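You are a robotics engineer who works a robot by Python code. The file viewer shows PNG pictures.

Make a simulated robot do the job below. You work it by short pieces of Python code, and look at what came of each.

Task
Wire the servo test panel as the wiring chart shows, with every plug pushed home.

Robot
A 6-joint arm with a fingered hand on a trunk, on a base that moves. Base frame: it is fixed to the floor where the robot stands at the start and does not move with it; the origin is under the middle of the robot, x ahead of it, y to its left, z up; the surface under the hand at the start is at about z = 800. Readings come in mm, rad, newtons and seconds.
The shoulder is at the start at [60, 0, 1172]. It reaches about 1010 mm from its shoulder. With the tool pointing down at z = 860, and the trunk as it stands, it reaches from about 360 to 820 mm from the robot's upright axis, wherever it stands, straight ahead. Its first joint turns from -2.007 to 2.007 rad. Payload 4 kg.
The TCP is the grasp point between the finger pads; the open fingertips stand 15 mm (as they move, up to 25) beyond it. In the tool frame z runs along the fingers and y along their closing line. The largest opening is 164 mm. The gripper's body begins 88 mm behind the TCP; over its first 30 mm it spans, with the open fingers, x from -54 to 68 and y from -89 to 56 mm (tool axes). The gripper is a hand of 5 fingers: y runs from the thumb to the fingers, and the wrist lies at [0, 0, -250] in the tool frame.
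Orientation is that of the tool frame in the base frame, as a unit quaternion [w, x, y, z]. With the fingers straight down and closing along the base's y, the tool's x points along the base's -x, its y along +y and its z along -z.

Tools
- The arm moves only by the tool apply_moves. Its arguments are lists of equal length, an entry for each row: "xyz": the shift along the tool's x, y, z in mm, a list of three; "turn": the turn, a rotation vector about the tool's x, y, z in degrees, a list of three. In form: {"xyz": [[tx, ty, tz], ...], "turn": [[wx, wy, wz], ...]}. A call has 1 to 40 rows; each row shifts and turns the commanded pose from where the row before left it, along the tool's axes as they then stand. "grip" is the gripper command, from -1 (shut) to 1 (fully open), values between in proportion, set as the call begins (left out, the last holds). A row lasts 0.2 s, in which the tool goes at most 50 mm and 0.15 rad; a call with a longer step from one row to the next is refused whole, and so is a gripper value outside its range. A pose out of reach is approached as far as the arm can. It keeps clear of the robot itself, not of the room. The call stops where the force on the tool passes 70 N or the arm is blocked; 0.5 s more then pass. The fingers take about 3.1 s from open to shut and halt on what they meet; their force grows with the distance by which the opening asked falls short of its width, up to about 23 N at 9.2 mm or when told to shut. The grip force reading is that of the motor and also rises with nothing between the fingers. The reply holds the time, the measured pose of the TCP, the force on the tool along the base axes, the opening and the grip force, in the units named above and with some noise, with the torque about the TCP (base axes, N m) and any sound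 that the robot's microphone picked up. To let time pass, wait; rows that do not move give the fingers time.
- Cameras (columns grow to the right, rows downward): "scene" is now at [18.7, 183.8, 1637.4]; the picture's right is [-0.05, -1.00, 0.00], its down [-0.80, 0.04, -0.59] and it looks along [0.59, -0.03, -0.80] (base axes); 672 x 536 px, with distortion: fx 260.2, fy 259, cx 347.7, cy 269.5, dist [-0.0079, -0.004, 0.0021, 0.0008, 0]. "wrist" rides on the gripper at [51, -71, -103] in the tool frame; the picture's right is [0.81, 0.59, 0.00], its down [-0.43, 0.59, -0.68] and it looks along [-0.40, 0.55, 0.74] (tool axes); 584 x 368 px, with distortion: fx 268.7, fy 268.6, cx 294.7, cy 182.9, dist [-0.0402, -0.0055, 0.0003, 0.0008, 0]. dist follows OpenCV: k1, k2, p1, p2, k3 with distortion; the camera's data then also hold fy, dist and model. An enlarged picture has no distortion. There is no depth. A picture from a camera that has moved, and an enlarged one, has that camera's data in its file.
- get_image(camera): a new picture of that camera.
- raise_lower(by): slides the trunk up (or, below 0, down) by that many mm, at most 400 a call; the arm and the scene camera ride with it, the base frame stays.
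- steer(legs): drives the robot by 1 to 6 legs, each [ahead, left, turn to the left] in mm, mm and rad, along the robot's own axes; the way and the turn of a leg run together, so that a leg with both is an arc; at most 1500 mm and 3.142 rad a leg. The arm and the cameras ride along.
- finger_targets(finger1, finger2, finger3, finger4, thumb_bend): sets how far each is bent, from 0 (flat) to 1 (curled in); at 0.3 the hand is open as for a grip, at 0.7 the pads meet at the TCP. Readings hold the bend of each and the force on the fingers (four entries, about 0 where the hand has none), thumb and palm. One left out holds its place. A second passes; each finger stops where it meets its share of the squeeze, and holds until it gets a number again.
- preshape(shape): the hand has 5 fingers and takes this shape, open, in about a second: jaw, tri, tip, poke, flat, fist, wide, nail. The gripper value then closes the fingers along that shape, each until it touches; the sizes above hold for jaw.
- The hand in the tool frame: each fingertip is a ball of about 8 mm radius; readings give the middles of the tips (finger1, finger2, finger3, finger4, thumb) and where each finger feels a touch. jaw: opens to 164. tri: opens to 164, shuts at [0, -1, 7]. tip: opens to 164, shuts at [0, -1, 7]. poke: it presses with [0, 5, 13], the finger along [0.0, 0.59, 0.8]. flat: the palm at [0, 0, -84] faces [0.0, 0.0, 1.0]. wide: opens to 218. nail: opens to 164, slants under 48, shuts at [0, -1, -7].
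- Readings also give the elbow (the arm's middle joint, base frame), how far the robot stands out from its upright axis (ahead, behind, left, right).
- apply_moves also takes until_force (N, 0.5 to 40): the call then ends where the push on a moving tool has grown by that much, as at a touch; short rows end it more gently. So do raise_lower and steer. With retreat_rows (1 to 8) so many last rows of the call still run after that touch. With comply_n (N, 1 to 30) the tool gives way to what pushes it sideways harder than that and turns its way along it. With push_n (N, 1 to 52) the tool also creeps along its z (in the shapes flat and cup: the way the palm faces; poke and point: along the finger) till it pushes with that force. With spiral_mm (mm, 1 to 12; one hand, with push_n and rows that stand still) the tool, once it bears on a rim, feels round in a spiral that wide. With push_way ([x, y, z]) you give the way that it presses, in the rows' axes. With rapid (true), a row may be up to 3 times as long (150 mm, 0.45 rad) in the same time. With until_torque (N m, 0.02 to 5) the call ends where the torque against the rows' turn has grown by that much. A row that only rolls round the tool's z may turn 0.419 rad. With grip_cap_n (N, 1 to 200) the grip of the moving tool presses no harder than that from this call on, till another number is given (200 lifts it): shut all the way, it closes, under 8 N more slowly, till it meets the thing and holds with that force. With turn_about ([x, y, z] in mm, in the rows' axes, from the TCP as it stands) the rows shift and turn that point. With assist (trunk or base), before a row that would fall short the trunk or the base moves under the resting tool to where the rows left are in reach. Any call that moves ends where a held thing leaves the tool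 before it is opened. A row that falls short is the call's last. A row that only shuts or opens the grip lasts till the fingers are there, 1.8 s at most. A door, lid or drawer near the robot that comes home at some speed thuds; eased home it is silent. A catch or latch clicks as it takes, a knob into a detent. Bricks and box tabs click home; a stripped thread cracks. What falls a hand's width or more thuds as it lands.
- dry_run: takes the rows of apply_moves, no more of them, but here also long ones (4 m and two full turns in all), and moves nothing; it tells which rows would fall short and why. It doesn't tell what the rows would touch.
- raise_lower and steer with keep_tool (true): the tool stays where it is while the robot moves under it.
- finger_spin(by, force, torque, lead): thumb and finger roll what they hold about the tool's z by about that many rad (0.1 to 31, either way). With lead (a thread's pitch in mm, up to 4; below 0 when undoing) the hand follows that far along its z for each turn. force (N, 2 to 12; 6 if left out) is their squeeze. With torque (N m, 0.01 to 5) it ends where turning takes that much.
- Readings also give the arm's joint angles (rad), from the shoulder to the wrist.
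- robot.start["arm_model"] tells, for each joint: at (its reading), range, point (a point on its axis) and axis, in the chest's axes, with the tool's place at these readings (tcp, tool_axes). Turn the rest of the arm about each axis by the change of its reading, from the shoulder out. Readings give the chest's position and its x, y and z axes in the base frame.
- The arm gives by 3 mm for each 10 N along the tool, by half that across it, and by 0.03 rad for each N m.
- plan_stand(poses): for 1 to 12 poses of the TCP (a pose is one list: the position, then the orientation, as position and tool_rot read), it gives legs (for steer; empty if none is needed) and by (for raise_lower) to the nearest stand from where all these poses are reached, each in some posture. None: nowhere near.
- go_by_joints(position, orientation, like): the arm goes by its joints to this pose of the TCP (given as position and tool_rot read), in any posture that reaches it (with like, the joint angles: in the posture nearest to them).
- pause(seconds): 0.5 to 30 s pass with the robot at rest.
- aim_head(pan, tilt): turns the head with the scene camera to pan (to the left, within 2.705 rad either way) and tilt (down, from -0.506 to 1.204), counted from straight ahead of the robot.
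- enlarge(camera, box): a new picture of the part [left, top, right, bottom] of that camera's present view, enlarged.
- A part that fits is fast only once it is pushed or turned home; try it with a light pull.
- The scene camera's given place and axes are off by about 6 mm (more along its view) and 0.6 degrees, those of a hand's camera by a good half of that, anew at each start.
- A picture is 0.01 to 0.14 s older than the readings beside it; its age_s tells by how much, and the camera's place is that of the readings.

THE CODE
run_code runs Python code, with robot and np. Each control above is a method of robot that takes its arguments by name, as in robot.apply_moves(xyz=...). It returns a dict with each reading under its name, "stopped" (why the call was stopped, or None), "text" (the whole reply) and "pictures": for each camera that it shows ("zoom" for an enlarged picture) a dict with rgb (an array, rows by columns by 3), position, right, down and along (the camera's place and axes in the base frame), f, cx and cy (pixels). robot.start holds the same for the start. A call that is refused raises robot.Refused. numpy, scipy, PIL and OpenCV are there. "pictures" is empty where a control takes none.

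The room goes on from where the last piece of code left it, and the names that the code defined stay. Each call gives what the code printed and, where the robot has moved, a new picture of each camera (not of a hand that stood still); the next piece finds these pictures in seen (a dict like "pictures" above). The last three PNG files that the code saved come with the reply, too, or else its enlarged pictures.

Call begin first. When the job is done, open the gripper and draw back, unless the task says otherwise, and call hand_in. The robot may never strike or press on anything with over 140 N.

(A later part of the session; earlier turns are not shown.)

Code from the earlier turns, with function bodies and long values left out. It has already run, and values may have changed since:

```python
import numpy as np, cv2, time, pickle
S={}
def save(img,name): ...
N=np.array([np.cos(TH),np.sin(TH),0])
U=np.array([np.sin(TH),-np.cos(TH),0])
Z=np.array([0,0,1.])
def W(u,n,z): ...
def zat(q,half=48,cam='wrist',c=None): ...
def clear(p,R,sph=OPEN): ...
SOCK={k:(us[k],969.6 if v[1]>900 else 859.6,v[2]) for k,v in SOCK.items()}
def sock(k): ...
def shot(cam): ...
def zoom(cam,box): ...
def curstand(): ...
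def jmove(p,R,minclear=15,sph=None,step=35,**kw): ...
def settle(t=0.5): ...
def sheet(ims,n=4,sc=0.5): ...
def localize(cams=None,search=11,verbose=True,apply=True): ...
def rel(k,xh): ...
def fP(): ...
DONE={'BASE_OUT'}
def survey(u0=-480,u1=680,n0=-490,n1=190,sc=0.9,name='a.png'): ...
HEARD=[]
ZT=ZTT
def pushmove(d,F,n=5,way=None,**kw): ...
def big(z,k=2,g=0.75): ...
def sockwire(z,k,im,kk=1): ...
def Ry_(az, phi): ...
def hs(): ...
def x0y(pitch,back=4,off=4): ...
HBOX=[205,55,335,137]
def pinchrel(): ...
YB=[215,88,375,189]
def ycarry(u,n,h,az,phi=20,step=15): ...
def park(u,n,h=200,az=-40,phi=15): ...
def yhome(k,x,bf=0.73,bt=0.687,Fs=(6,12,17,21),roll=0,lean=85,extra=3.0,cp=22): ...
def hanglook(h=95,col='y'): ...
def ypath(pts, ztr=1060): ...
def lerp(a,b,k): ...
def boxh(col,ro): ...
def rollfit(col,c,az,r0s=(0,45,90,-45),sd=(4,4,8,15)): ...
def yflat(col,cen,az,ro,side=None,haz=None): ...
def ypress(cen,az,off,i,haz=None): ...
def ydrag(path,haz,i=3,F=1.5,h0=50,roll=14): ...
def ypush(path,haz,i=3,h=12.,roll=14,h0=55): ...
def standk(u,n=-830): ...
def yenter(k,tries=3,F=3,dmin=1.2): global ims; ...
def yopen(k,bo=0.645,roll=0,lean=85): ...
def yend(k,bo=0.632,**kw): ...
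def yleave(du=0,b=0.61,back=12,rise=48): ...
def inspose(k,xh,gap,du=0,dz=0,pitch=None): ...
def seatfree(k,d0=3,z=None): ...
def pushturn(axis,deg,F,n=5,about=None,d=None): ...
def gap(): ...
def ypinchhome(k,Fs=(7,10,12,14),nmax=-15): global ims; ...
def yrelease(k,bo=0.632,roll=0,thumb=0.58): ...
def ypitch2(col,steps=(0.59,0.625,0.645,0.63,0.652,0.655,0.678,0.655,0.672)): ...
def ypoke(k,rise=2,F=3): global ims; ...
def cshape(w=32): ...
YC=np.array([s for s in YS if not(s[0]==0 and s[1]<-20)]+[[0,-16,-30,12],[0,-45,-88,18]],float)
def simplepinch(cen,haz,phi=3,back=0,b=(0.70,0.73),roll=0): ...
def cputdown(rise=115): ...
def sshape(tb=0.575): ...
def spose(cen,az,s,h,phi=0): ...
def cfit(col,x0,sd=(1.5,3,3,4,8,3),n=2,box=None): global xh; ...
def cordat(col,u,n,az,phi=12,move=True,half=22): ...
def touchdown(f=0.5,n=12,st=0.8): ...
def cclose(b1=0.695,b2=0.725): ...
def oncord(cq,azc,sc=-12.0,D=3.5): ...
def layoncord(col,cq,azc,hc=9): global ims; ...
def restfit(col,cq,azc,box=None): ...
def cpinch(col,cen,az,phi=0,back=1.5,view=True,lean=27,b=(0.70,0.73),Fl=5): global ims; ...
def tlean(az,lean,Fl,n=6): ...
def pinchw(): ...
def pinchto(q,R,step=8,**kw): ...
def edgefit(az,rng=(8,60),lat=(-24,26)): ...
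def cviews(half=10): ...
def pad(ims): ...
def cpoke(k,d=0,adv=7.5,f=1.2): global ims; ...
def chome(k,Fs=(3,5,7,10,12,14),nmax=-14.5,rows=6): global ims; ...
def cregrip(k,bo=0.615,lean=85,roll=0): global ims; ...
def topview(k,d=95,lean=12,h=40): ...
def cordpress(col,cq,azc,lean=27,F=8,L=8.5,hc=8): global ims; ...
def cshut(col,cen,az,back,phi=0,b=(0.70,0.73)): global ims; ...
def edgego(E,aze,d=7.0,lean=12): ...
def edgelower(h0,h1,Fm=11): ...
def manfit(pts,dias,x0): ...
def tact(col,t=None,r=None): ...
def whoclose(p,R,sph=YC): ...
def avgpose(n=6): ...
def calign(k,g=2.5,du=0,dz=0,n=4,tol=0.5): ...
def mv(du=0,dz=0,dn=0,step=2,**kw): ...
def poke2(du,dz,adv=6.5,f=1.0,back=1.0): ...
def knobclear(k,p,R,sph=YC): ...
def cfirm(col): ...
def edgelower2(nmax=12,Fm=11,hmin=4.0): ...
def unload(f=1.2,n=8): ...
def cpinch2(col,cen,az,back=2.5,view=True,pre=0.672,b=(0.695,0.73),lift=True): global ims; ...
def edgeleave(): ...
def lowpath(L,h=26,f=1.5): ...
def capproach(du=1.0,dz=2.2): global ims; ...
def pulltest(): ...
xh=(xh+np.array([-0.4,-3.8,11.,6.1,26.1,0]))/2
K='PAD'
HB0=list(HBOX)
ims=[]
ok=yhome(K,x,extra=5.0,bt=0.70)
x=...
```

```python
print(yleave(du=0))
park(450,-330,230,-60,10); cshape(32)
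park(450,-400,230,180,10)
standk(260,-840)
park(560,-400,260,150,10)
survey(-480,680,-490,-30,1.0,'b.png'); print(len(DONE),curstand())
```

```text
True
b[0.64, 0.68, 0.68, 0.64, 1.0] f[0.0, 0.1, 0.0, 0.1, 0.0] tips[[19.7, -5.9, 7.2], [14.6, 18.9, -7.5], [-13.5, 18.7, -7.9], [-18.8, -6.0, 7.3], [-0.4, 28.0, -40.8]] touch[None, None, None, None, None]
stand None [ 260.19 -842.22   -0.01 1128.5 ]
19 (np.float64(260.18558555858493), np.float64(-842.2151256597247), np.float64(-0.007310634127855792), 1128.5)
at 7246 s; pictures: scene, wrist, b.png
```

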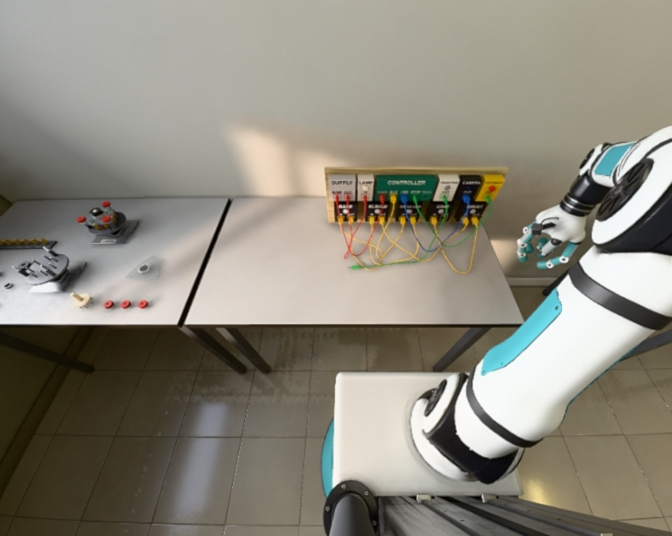

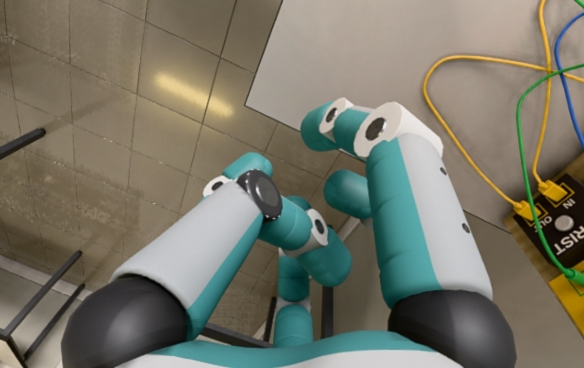

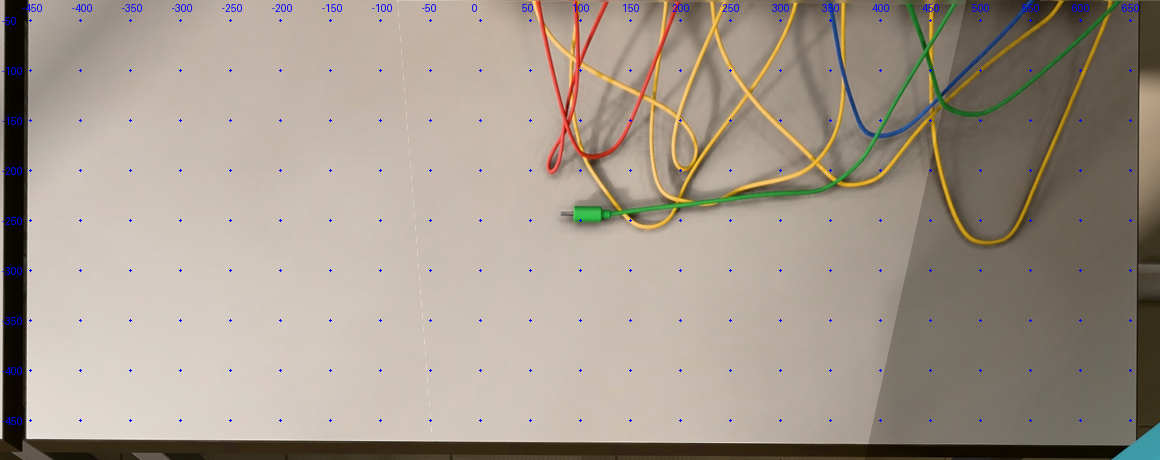

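```python
K='TOUCH'; col='g'
park(200,-350,200,100,10)
standk(120,-840)
park(115,-280,170,90,10)
ims=[]; ok=cpinch2('g',W(104,-242,ZT+6.5),91,back=1.0); print(ok); sheet(ims,2,1)
```

```text
stand None [ 121.76 -836.87   -0.   1128.2 ]
table pose [ 101.5 -241.8   90. ] 5.9 [ 101.2 -241.7   89.9    0. ] -45.5
pre [[-3.0, -12.5, 14.3], [-3.9, 15.1, 13.8]]
down [[-2.6, -14.6, 10.4], [-2.5, 13.2, 9.8]] [0.3, 0.0, 0.1, 0.2, 0.1, 0.0] [-0.3  0.6 -0.3]
shut [[-3.3, -13.2, 9.3], [-3.1, 10.6, 8.9]] [-1.7  4.2 -1.1] [6.0, 0.0, 0.0, 7.3, 0.0, 0.1] 23.8
shut [[-5.3, -13.6, 9.7], [-4.5, 9.9, 9.8]] [-1.3  3.6 -0.5] [6.9, 0.0, 0.0, 7.3, 0.0, 0.0] 23.5
b[0.68, 0.68, 0.68, 0.67, 1.0] f[4.8, 0.1, 0.0, 5.1, 0.0] tips[[11.5, -1.9, 7.5], [14.6, 18.9, -7.5], [-13.5, 18.7, -7.9], [-12.0, -2.1, 7.6], [-0.7, 27.9, -40.5]] touch[[-5.4, -0.1, 3.3], None, None, [5.4, 0.3, 3.2], None] 23.5
xh [-0.1 -6.5 11.7  1.3 -1.4 -0. ] -23.3 [[-4.7, -11.5, 4.3], [-25.2, -14.1, 19.8], [-24.3, 14.0, 20.2], [-4.0, 12.0, 4.2], [-33.0, 1.4, 53.0]]
True
at 7275 s; pictures: scene, wrist, a.png
```

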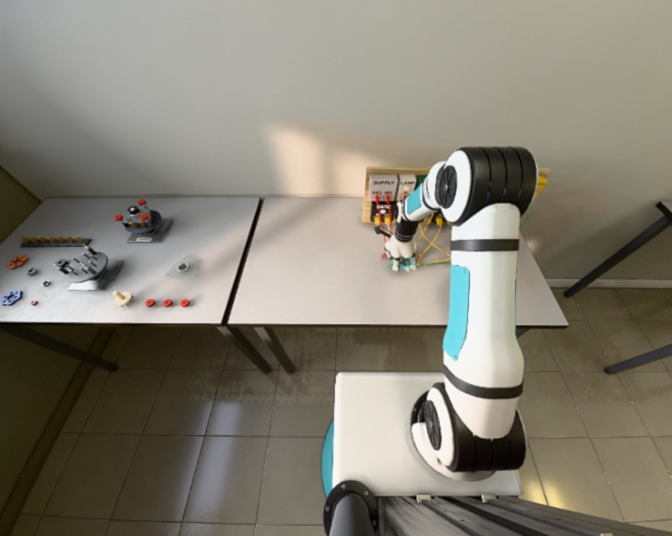

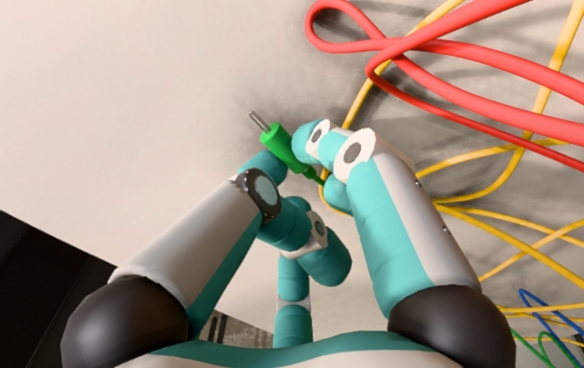

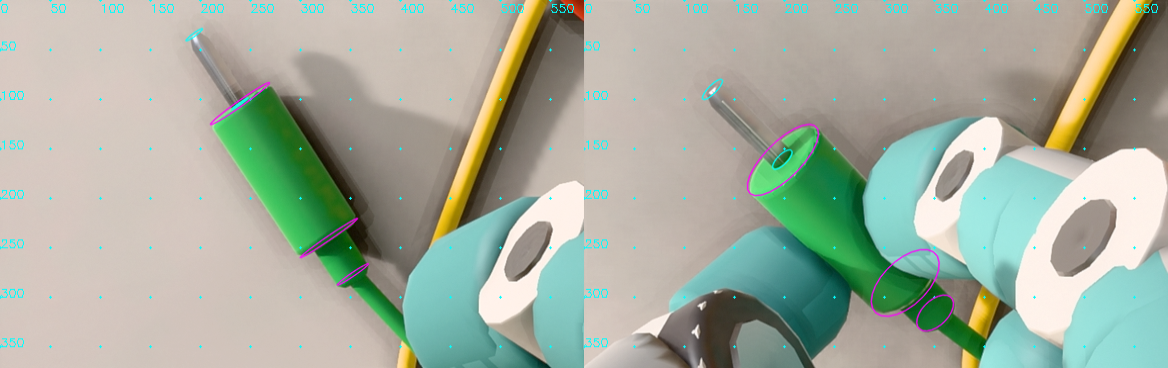

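```python
lowpath([(112,-290,100,3),(150,-350,122,6)],h=28,f=1.5)
standk(200,-845)
lowpath([(215,-405,142,9),(300,-435,163,12),(385,-447,180,14)],h=25,f=1.5)
E,aze=edgefit(180); ims=[S['ov'],cfit(col,xh,sd=(1.5,2,2,4,4,3),box=YB)]
edgego(E,aze,d=7.6,lean=15); edgelower2(10); ims.append(zoom('wrist',YB)['rgb']); print(hs()); S['deep']=gap()<20
ims.append(cfit(col,x0y(30,5,2.0),sd=(1.5,2,2,5,10,3),box=YB,n=2)); sheet(ims,2,1)
```

```text
None [ 113. -289.  828.] [-0.1 -0.1 -0. ] [4.7, 0.1, 0.0, 5.0, 0.1, 0.1] 23.5
None [ 149. -349.  828.] [-0.1  0.  -0.2] [4.7, 0.1, 0.1, 4.9, 0.0, 0.0] 23.5
stand None [ 197.04 -845.86   -0.   1127.7 ]
None [ 217. -405.  825.] [ 0.2 -0.2  0.1] [4.6, 0.0, 0.0, 4.7, 0.0, 0.0] 23.5
None [ 299. -435.  823.] [ 0.2 -0.3 -0.3] [4.6, 0.0, 0.0, 4.6, 0.0, 0.1] 23.5
None [ 384. -446.  824.] [ 0.2 -0.1  0.1] [4.6, 0.0, 0.0, 4.6, 0.0, 0.0] 23.5
edge [ 384.4 -466.4  799.7] az 179.9 22 25
xh [-0.5 -5.9 13.4  2.   0.7  0. ] -29.2 [[-4.5, -11.9, 5.8], [-25.5, -14.2, 20.6], [-24.4, 13.8, 21.0], [-3.5, 11.6, 5.7], [-34.6, 1.0, 53.3]]
at 6.1 11.1 [-0.5  2.  -0.2] 23.5
6.2 11.0 [-0.2  2.4 -0.6] [5.9, 0.0, 0.0, 5.7] 23.5
9.5 10.8 [ 0.2  3.6 -0.5] [6.5, 0.0, 0.1, 6.4] 23.1
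9.7 10.2 [ 0.2  5.1 -0.9] [7.3, 0.0, 0.0, 7.2] 23.1
10.2 10.4 [ 0.   7.  -0.6] [8.4, 0.0, 0.0, 8.0] 23.1
10.3 10.2 [-0.   7.3 -1.1] [8.8, 0.0, 0.0, 8.3] 23.1
11.3 8.8 [-1.2  8.2 -1.8] [9.7, 0.1, 0.0, 7.8] 23.2
11.4 8.6 [-0.3  8.1 -1.8] [9.3, 0.0, 0.0, 8.3] 22.7
10.9 5.7 [-0.4  6.  -2.1] [8.8, 0.0, 0.1, 7.6] 22.7
11.1 6.0 [ 0.3  6.  -2.2] [8.4, 0.0, 0.0, 8.1] 22.7
8.9 4.9 [-0.3  1.8 -2.2] [4.7, 0.0, 0.0, 4.8] 19.1
deep
b[0.69, 0.68, 0.68, 0.68, 1.0] f[4.7, 0.0, 0.0, 4.8, 0.0] tips[[9.2, -3.9, 7.0], [14.6, 18.9, -7.5], [-13.5, 18.7, -7.9], [-9.9, -2.8, 6.6], [0.7, 28.0, -39.7]] touch[[-2.8, -0.4, -0.3], None, None, [3.2, -0.6, 1.3], None]
xh [-0.5 -6.1 11.9  0.4 51.8 -0. ] -22.2 [[-5.3, -9.7, 1.3], [-30.9, -14.9, -7.7], [-30.9, 13.2, -7.3], [-6.2, 9.5, 0.7], [-61.7, -0.8, 5.1]]
at 7313 s; pictures: scene, wrist, a.png
```

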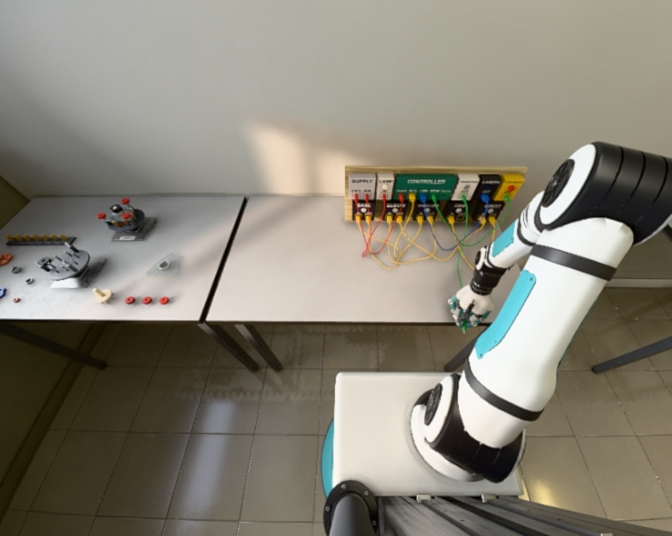

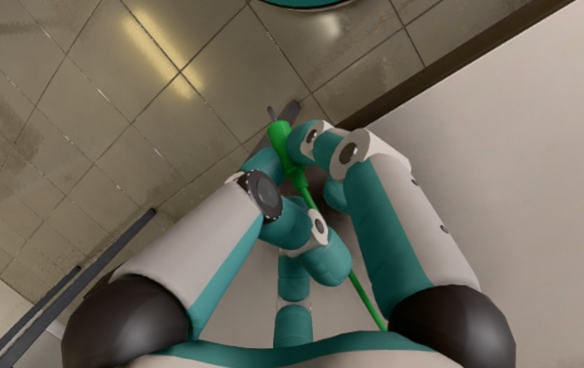

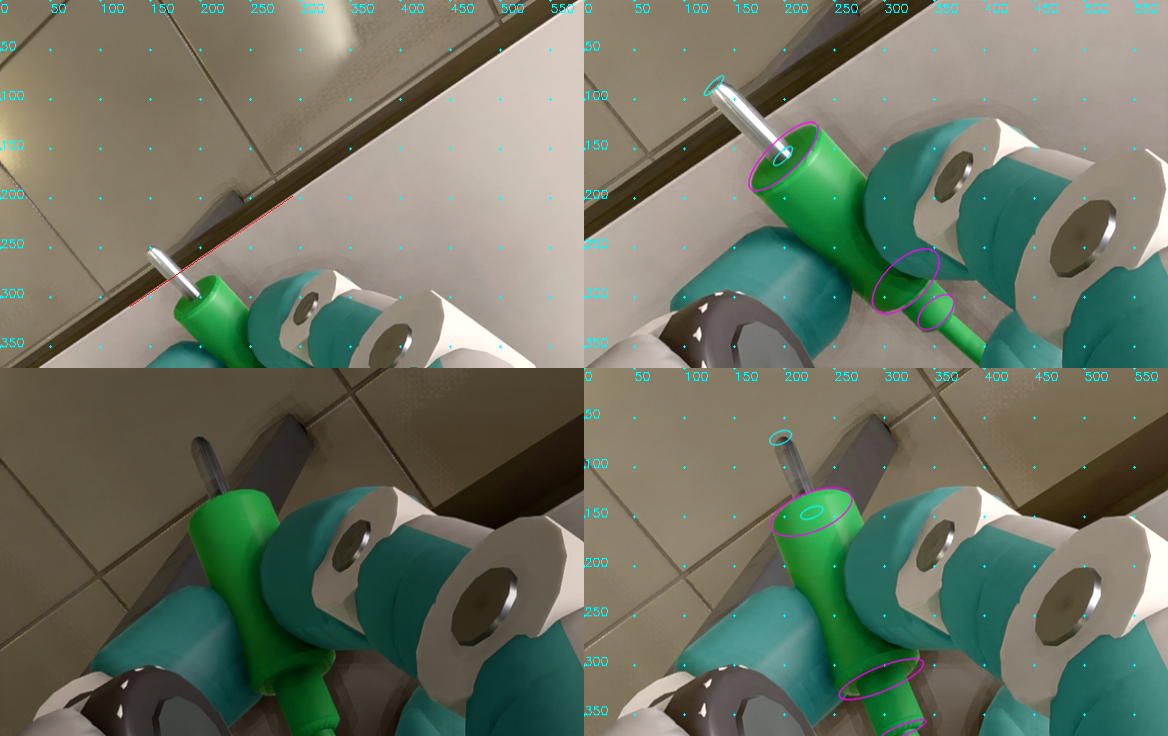

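```python
edgeleave()
ims=[cfit(col,x0y(45,5.5,0.8),sd=(1.5,2,2,5,8,3),box=YB,n=2)]
S['np']=0; S['roll']=10; S['dzs']=0
ycarry(375,-385,90,150,phi=26,step=12); print(gap())
standk(110,-835)
ycarry(368,-335,130,100,phi=24,step=12); print(gap())
ycarry(365,-275,165,55,phi=32,step=12); print(gap())
ycarry(363,-205,175,20,phi=38,step=12); print(gap())
ims.append(cfit(col,xh,sd=(1.5,2,2,4,8,3),box=YB,n=2))
p,R=inspose(K,xh,48); jmove(p,R,sph=YC,step=8,minclear=5); settle(0.6); print(S['r']['joint angles'],gap())
try: localize()
except Exception as e: print(e)
ims.append(cfit(col,xh,sd=(1.5,2,2,4,6,3),box=YB,n=2)); print(rel(K,xh))
c=shot('wrist'); im=big(c,1)
for k in ['PAD','TOUCH','STOP']: im=sockwire(c,k,im,1)
ims.append(im); sheet(ims,2,1)
```

```text
b[0.69, 0.68, 0.68, 0.69, 1.0] f[4.6, 0.0, 0.0, 4.5, 0.0] tips[[9.4, -3.3, 7.3], [14.6, 18.9, -7.5], [-13.5, 18.7, -7.9], [-9.6, -1.6, 6.9], [0.2, 28.8, -40.7]] touch[[-3.3, 1.8, -0.4], None, None, [2.5, 0.3, 0.3], None] 19.0 [-0.1 -0.4 -0.3]
xh [-0.6 -4.7 12.1  0.9 52.2  0. ] -27.4 [[-4.8, -10.0, 1.8], [-30.2, -14.8, -6.7], [-29.9, 13.3, -6.2], [-5.9, 9.1, 0.7], [-62.3, 0.1, 5.9]]
carry [ 375. -386.  890.] [-0.   0.1 -0.3] [4.6, 0.1, 0.0, 4.4, 0.1, 0.0] [0.443, 0.644, 0.0, 1.756, 0.04, 1.192, 0.059]
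19.0
stand None [ 110.67 -834.58    0.01 1128.1 ]
carry [ 369. -336.  928.] [-0.3  0.   0. ] [4.5, 0.0, 0.1, 4.5, 0.1, 0.0] [0.67, 0.646, 0.0, 1.621, 0.297, 1.21, 0.574]
19.0
carry [ 363. -275.  966.] [ 0.2 -0.1 -0.1] [4.6, 0.0, 0.1, 4.4, 0.0, 0.0] [0.71, 0.557, 0.0, 1.71, 0.656, 1.035, 1.089]
19.0
carry [ 363. -203.  976.] [-0.   0.1  0.3] [4.5, 0.0, 0.0, 4.5, 0.1, 0.1] [0.627, 0.494, 0.0, 1.829, 0.979, 0.66, 1.414]
19.0
xh [-0.6 -4.9 12.   1.2 50.5  0. ] -30.1 [[-4.8, -9.9, 1.7], [-30.5, -14.5, -6.0], [-30.0, 13.5, -5.6], [-5.8, 9.1, 0.7], [-62.1, 1.1, 8.4]]
[0.546, 0.595, 0.0, 1.798, 1.616, 0.501, 1.283] 19.0
loc ['TOUCH'] du,dn,dz,dth [-1.05   1.337  0.009  0.   ] sd [0.57 0.86 0.7 ] res 0.0
xh [-0.4 -5.1 12.1 -0.5 45.6 -0. ] -29.2 [[-4.6, -9.8, 2.1], [-30.6, -15.3, -3.4], [-31.0, 12.8, -3.0], [-6.2, 9.1, 1.1], [-61.1, -0.5, 12.2]]
[  2.9    0.76 -48.55]
at 7335 s; pictures: scene, wrist, a.png
```

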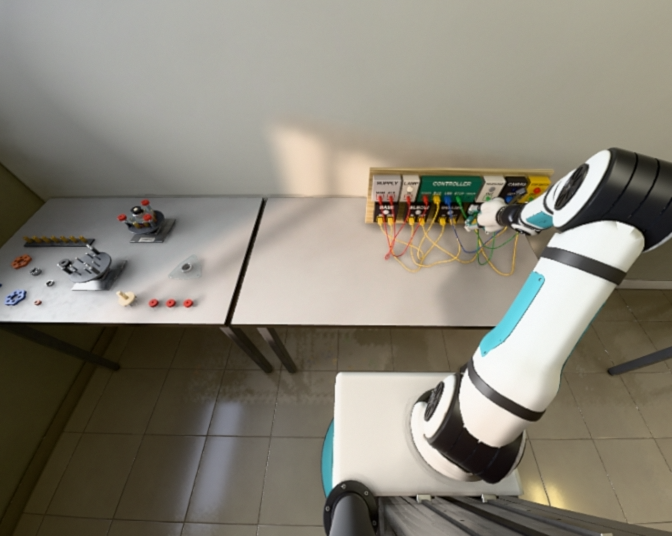

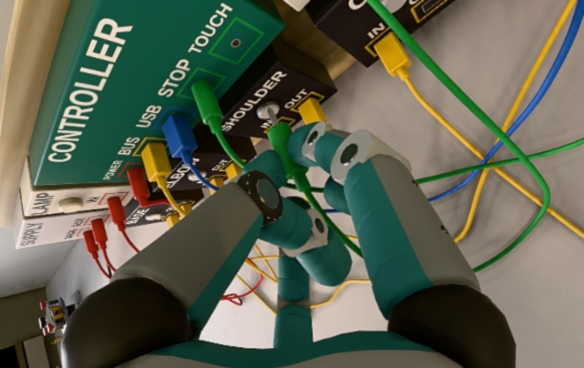

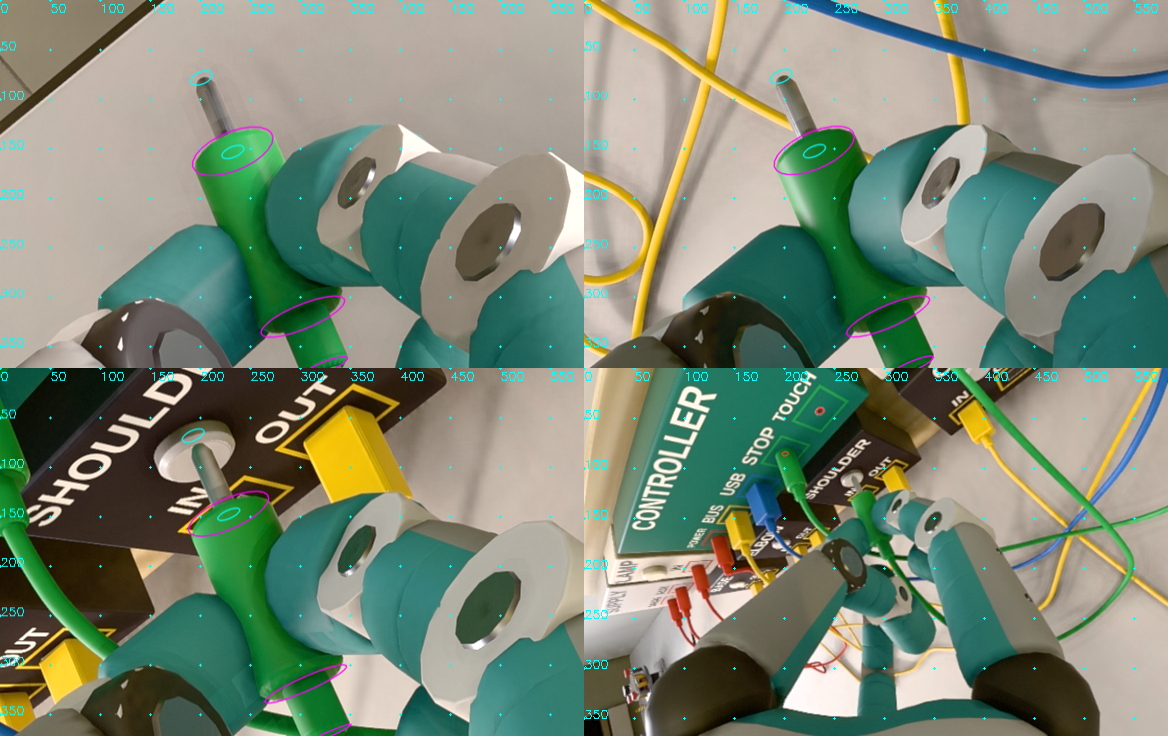

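```python
xh=np.array([-0.6,-4.9,12.0,1.2,50.5,0.])
capproach(du=0.7,dz=1.5); print(pinchrel()); whoclose(S['p'],S['R']); sheet(pad(ims),2,1)
```

```text
[-0.  -0.4 -0.2] 19.0
hole apparent 0.4,-1.3 score 55,59 -> du 1.2 dn -1.0 dz -0.1
hole apparent 0.0,0.0 score 69,46 -> du 0.0 dn 0.0 dz 0.0
xh [-0.6 -5.  12.5  2.4 53.1 -0. ] -30.1 [[-5.6, -9.8, 1.8], [-30.9, -14.0, -7.1], [-30.0, 14.1, -6.7], [-6.1, 9.2, 0.7], [-62.4, 1.4, 5.8]]
[ -0.07  -1.71 -13.23]
hole apparent -0.4,0.5 score 58,46 -> du -0.7 dn 0.3 dz 0.0
[ 0.13  0.69 -7.03]
hole apparent -1.3,0.6 score 40,49 -> du -1.6 dn 0.4 dz 0.0
[ 1.44  2.89 -5.57] [ 0.7 -0.2 -0.3]
[  2.7 -38.8   5.4]
   [-20.  -7.   6.   9.] [346. -71. 983.] 27.2
   [20. -7.  6.  9.] [385. -72. 976.] 28.3
   [  0. -16. -30.  12.] [ 370.  -94. 1009.] 46.9
   [-52. -17. -42.  12.] [ 320. -101. 1026.] 54.1
at 7341 s; pictures: scene, wrist, a.png
```

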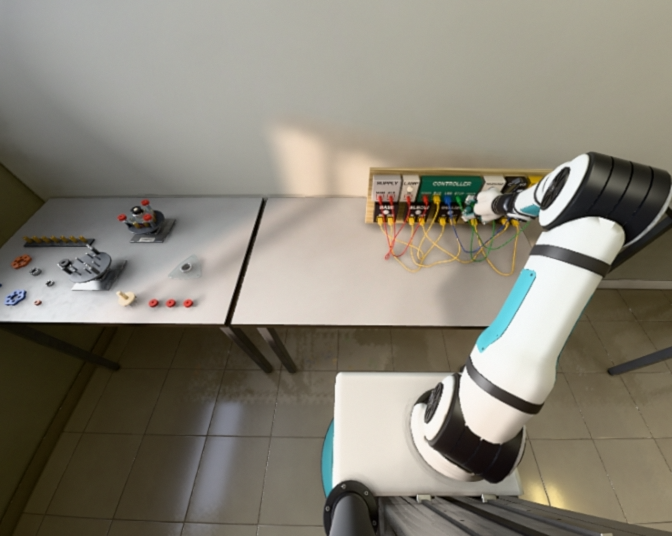

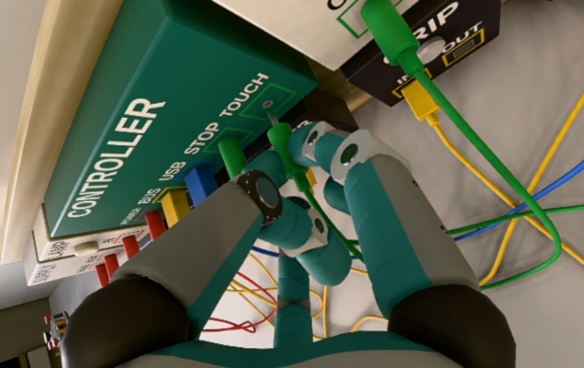

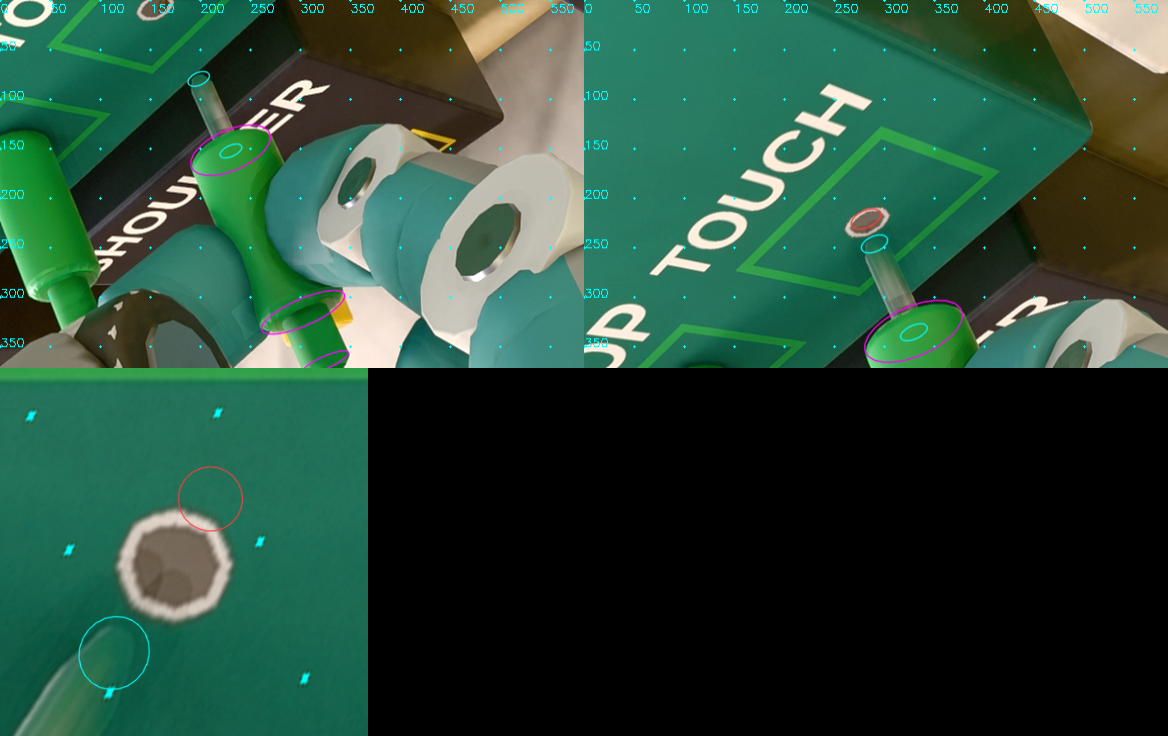

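```python
PB=[238,86,303,127]
ims=[]; poke2(-0.7,-1.1,back=-2.0,adv=9); print(pinchrel()); sheet(ims,1,1)
```

```text
poke True [ 1.4   1.79 -3.75] [0.67 0.69 2.54] [0.1 0.1 0.1] [4.9, 0.1, 0.1, 4.9, 0.0, 0.0] 19.7
[  1.4 -31.3   2.6]
at 7346 s; pictures: scene, wrist, a.png
```

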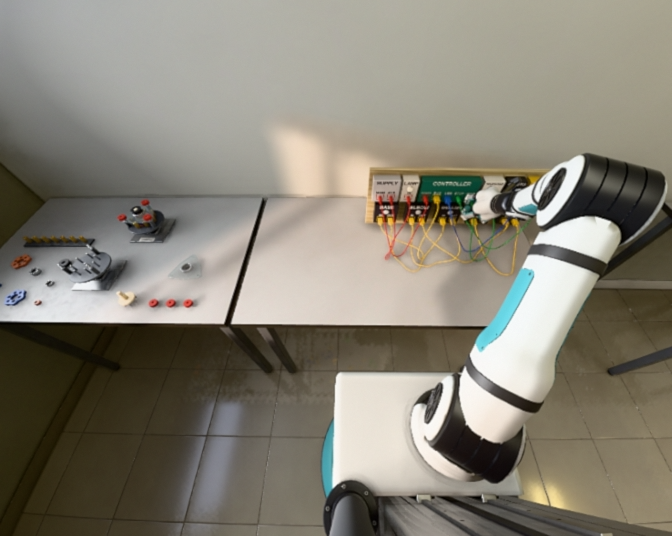

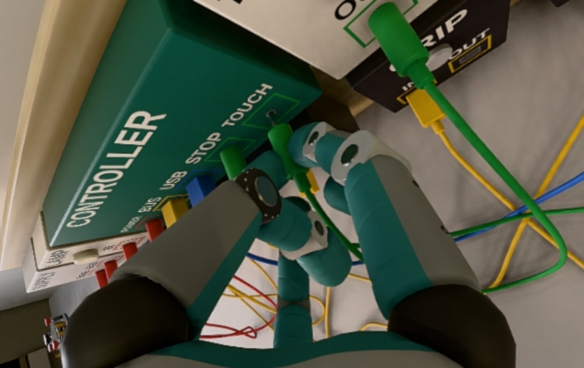

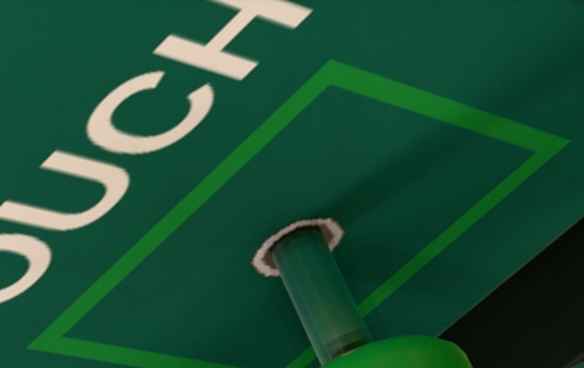

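```python
ims=[]; ok=chome(K,Fs=(2.5,4.5),nmax=-20)
pushmove(-Z*1.0-U*0.8,5,5); settle(0.5); print(pinchrel(),fP(),gap())
ok=chome(K,Fs=(6.2,7.5),nmax=-21); print(ok,hs()); sheet(ims,2,1)
```

```text
2.5 [  3.1 -30.3   1.4] [ 0.1 -0.2 -1.8] [4.7, 0.1, 0.1, 5.0, 0.1, 0.0] 19.7
4.5 [  0.8 -29.7   1.8] [-0.3  0.2 -3.3] [5.0, 0.0, 0.0, 5.2, 0.0, 0.0] 18.4
[  2.4 -29.3   2.5] [ 0.6  0.  -3.4] 16.8
6.2 [  1.5 -25.8   2.8] [ 0.1  0.3 -4.6] [5.5, 0.1, 0.0, 5.2, 0.0, 0.0] 16.8
7.5 [  2.7 -25.1   0.8] [ 0.2  0.2 -6. ] [5.7, 0.1, 0.1, 5.7, 0.1, 0.0] 17.6
False b[0.7, 0.68, 0.68, 0.7, 1.0] f[5.7, 0.1, 0.1, 5.7, 0.1] tips[[9.0, 0.7, 7.3], [14.6, 18.9, -7.5], [-13.5, 18.7, -7.9], [-8.6, 1.4, 7.0], [-0.8, 27.5, -40.9]] touch[[-3.0, -0.6, -1.0], None, None, [2.0, 0.2, 0.5], None]
at 7355 s; pictures: scene, wrist, a.png
```

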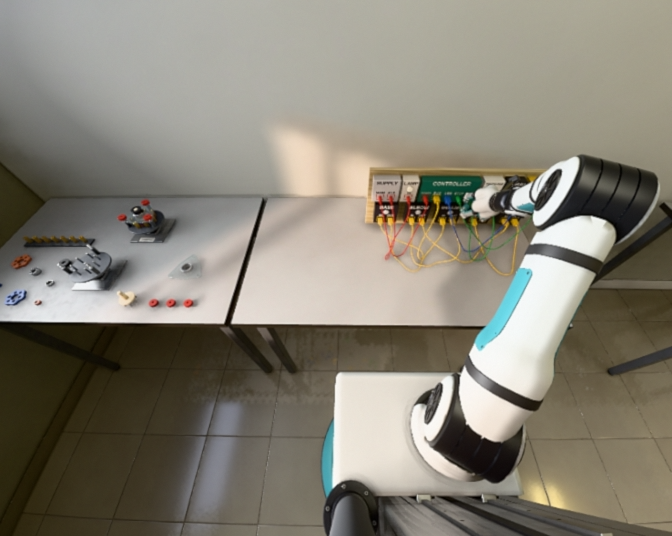

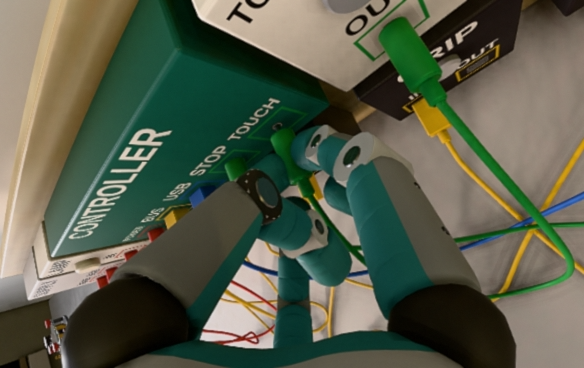

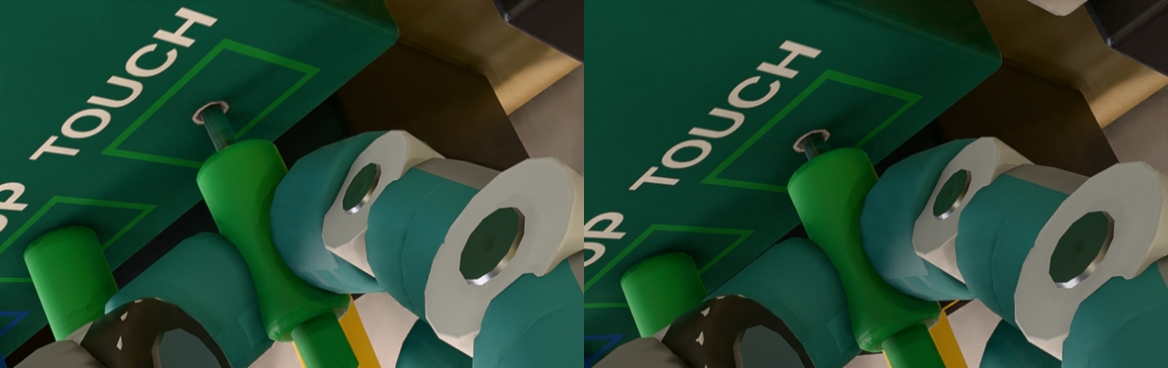

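```python
pushmove(-U*1.2,7.3,6); settle(0.5); print(pinchrel(),fP(),gap()); S['deep']=False; S['roll']=0
ims=[]; x=cregrip(K); print(x); ims.append(shot('wrist')['rgb']); sheet(ims,2,1)
```

```text
[  0.4 -23.5   1.1] [ 0.9  0.2 -6.2] 18.2
open [0.0, 0.0, 0.0, 0.0, 0.1, 0.1] [0.2 0.1 0.1]
None [ -0.1 -43.7  -0.1] [-0.1 -0.  -0. ] [0.0, 0.0, 0.0, 0.0, 0.1, 0.0]
no frames
hole apparent 0.5,1.1 score -0,1 -> du 0.0 dn 1.3 dz 0.4
seat [10.3 -3.5  2.6  0.  -0.   0.4] -30.4 of 13.5
[10.338 -3.482  2.608  0.001 -0.032  0.431]
at 7374 s; pictures: scene, wrist, a.png
```

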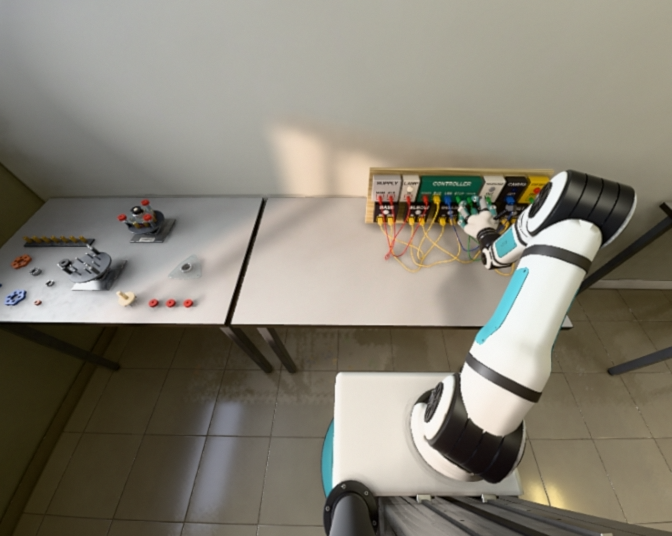

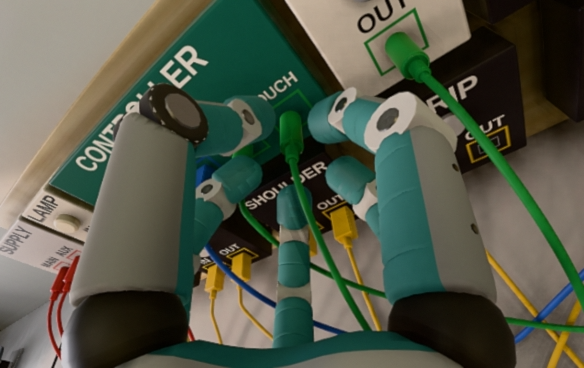

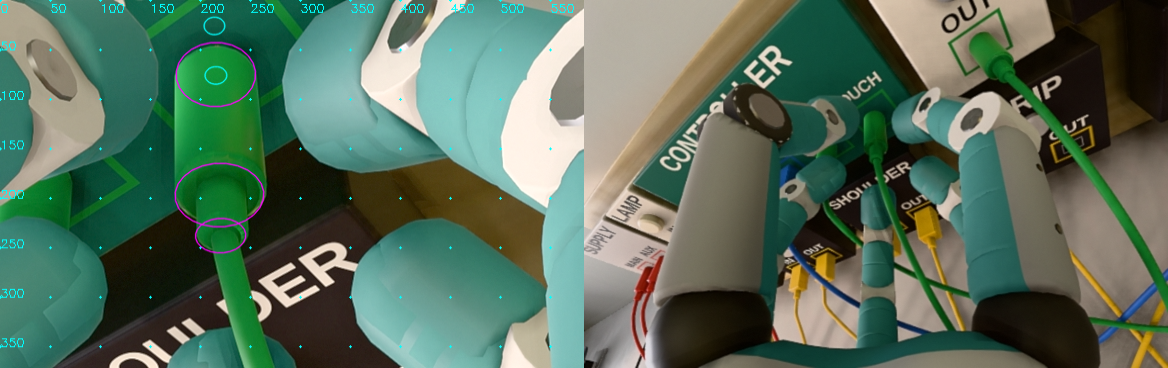

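```python
x[0]=9.3; x[1]=-2; ims=[]; S['dzs']=0; ok=yhome(K,x,extra=5.0,bt=0.70); print(ok,HEARD[-2:])
if ok:
    x=yopen(K); print(x); ims.append(shot('wrist')['rgb'])
sheet(ims,2,1)
```

```text
[ -0.7 -34.9  -1.3]
b[0.69, 0.67, 0.68, 0.71, 0.7] f[5.1, 5.2, 4.8, 6.1, 13.9] tips[[10.0, -2.1, 6.1], [7.2, 10.3, 7.4], [-5.3, 8.3, 6.9], [-7.8, 0.0, 4.9], [-0.2, -6.2, 5.5]] touch[[-5.0, -0.2, 2.0], [-3.0, -4.5, 1.8], [2.1, -3.1, 1.1], [4.1, 0.2, 1.2], [0.9, 2.9, 3.2]] [ 0.6  3.1 -2.8] [ 61. -20.   1.]
6 [ 0.6  1.7 -6.5] [ 68. -20. -20.] [ -0.2 -38.6   0.1] [4.8, 5.3, 3.3, 8.1, 8.6, 0.1]
HEARD 7382.6 snap
12 [ 0.5  1.6 -7.9] [ 50. -70.  -7.] [  0.2 -34.4   0.6] [4.6, 5.8, 3.8, 6.6, 10.7, 0.0]
home [  0.8   1.3 -11. ] [ -0.9 -32.3   1.3]
True [(7196.4, 'snap'), (7382.6, 'snap')]
open [0.0, 0.0, 0.0, 0.0, 0.0, 0.1] [-0.1  0.2 -0.1]
hole apparent 0.7,1.5 score 22,26 -> du 0.1 dn 1.8 dz 0.5
seat [13.4 -2.1  4.1  0.   0.1  0.7] -36.1 of 13.5
[13.44  -2.147  4.058  0.003  0.091  0.715]
at 7391 s; pictures: scene, wrist, a.png
```

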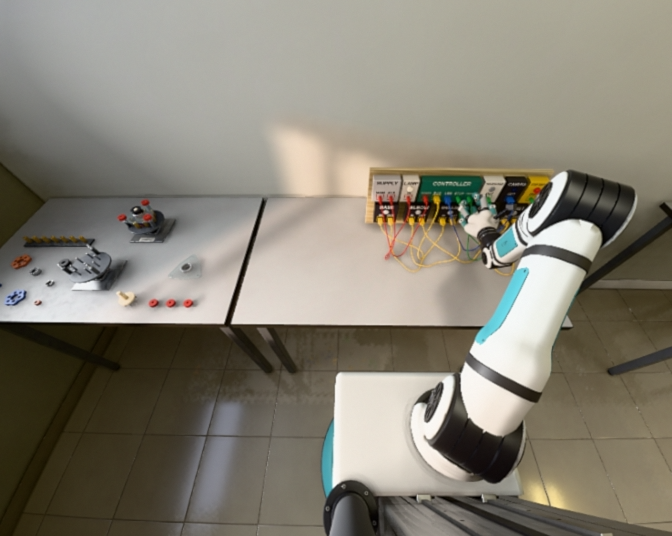

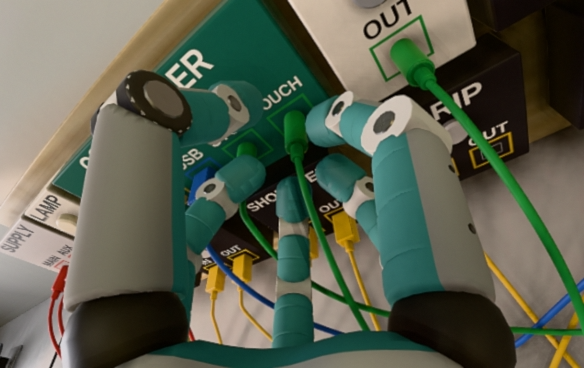

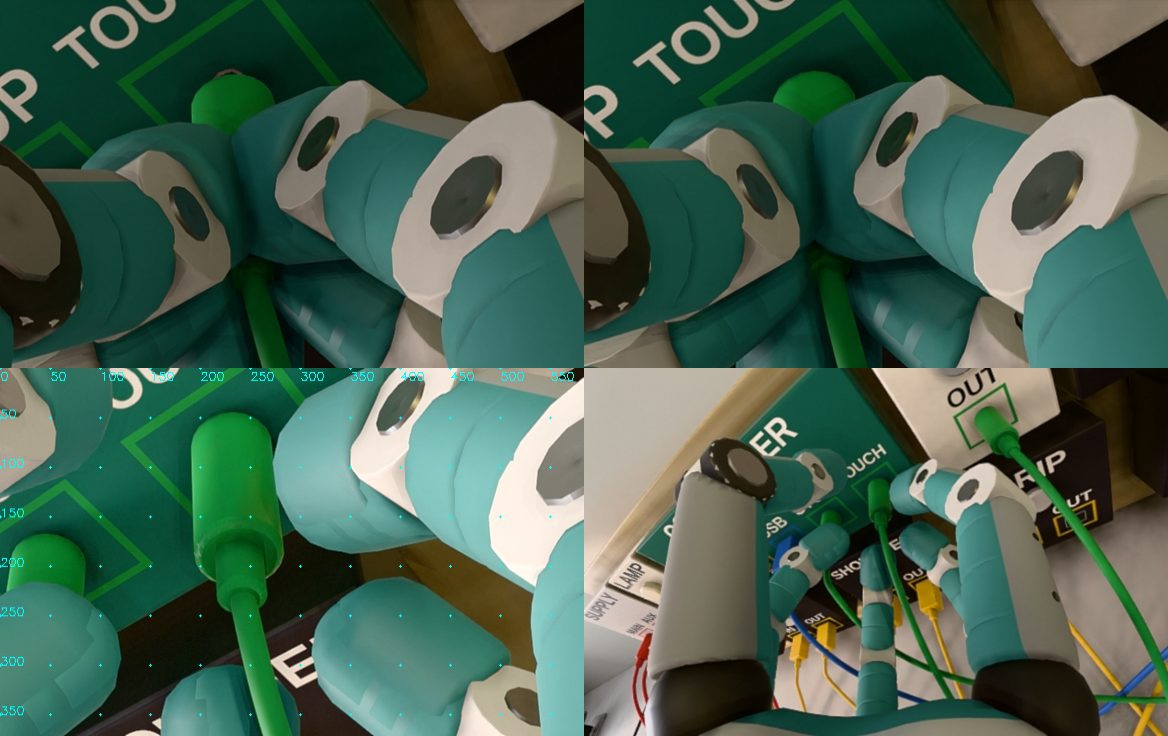

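```python
print(yleave(du=0))
park(350,-300,230,40,10); cshape(32)
print(sorted([(round(v[0]),k) for k,v in SOCK.items() if v[1]<900]))
def gview(u,lean=14,d=72,h=45,az=12):
    p=W(u-35,-35-d,969.6+h); R=Ry_(az,lean); print('clear',np.round(clear(p,R,YC),1))
    jmove(p,R,sph=YC,step=15,minclear=5); settle(0.8); return shot('wrist')
def seatpic(k,c,half=None):
    q=sock(k)-N*9; dist=np.linalg.norm(q-c['position']); half=half or max(20,30*268/dist)
    z=zat(q,half,c=c); im=np.ascontiguousarray(z['rgb'][:368,:584]).copy(); cv2.putText(im,k,(8,34),cv2.FONT_HERSHEY_SIMPLEX,1.1,(255,0,255),3); return im
standk(130,-835)
PICS={}
for u,ks in [(590,['SW']),(510,['CAM'])][:0]: pass
c=gview(400); save(big(c,2),'a.png')
```

```text
True
b[0.64, 0.68, 0.68, 0.64, 1.0] f[0.0, 0.1, 0.0, 0.0, 0.0] tips[[18.7, -6.0, 6.9], [14.6, 19.1, -8.2], [-14.3, 18.9, -7.4], [-18.5, -5.4, 6.7], [-0.4, 27.9, -40.7]] touch[None, None, None, None, None]
[(47, 'BASE_IN'), (87, 'BASE_OUT'), (172, 'ELB_IN'), (212, 'ELB_OUT'), (296, 'SH_IN'), (336, 'SH_OUT'), (421, 'GRIP_IN'), (461, 'GRIP_OUT'), (546, 'WR_IN'), (586, 'WR_OUT')]
clear 28.0
at 7420 s; pictures: scene, wrist, a.png
```

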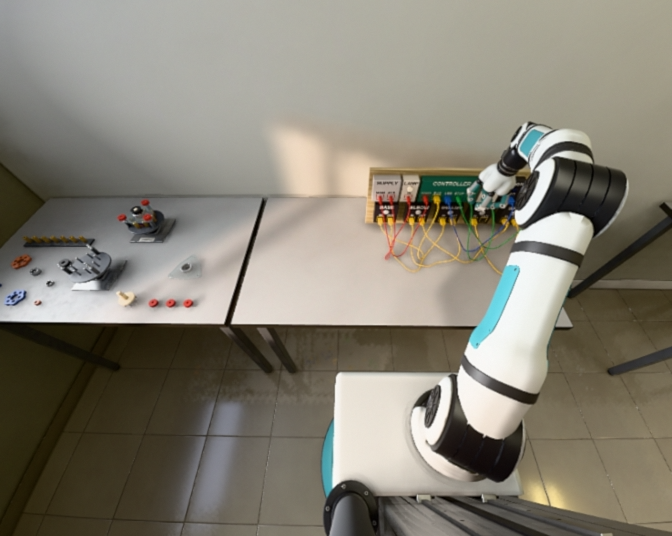

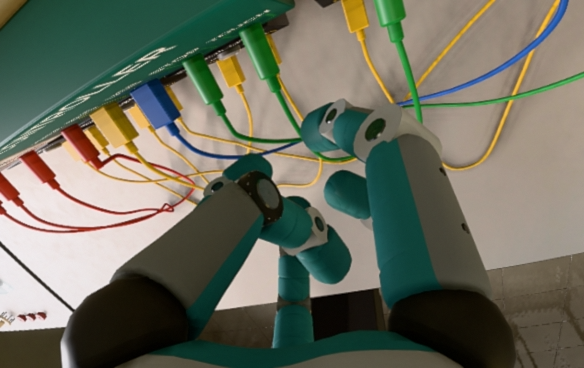

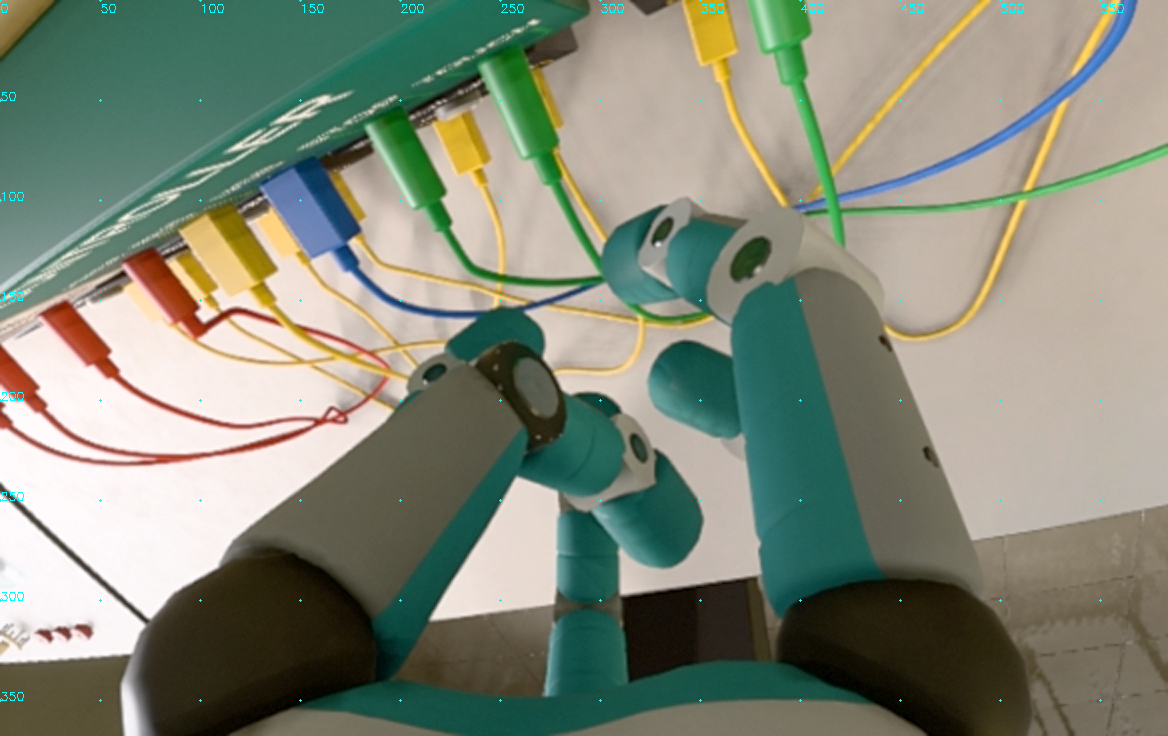

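```python
for k in ['TOUCH','STOP','USB','BUS']: PICS[k]=seatpic(k,c)
c=gview(490); 
for k in ['PAD']: PICS[k]=seatpic(k,c)
standk(330,-835)
c=gview(570,d=76); PICS['CAM']=seatpic('CAM',c)
c=gview(650,d=80); PICS['SW']=seatpic('SW',c)
sheet([PICS[k] for k in ['BUS','USB','STOP','TOUCH','PAD','CAM','SW']],3,0.75)
```

```text
clear 28.0
stand None [ 326.43 -841.17   -0.01 1129.8 ]
clear 32.0
clear 38.1
at 7433 s; pictures: scene, wrist, a.png
```

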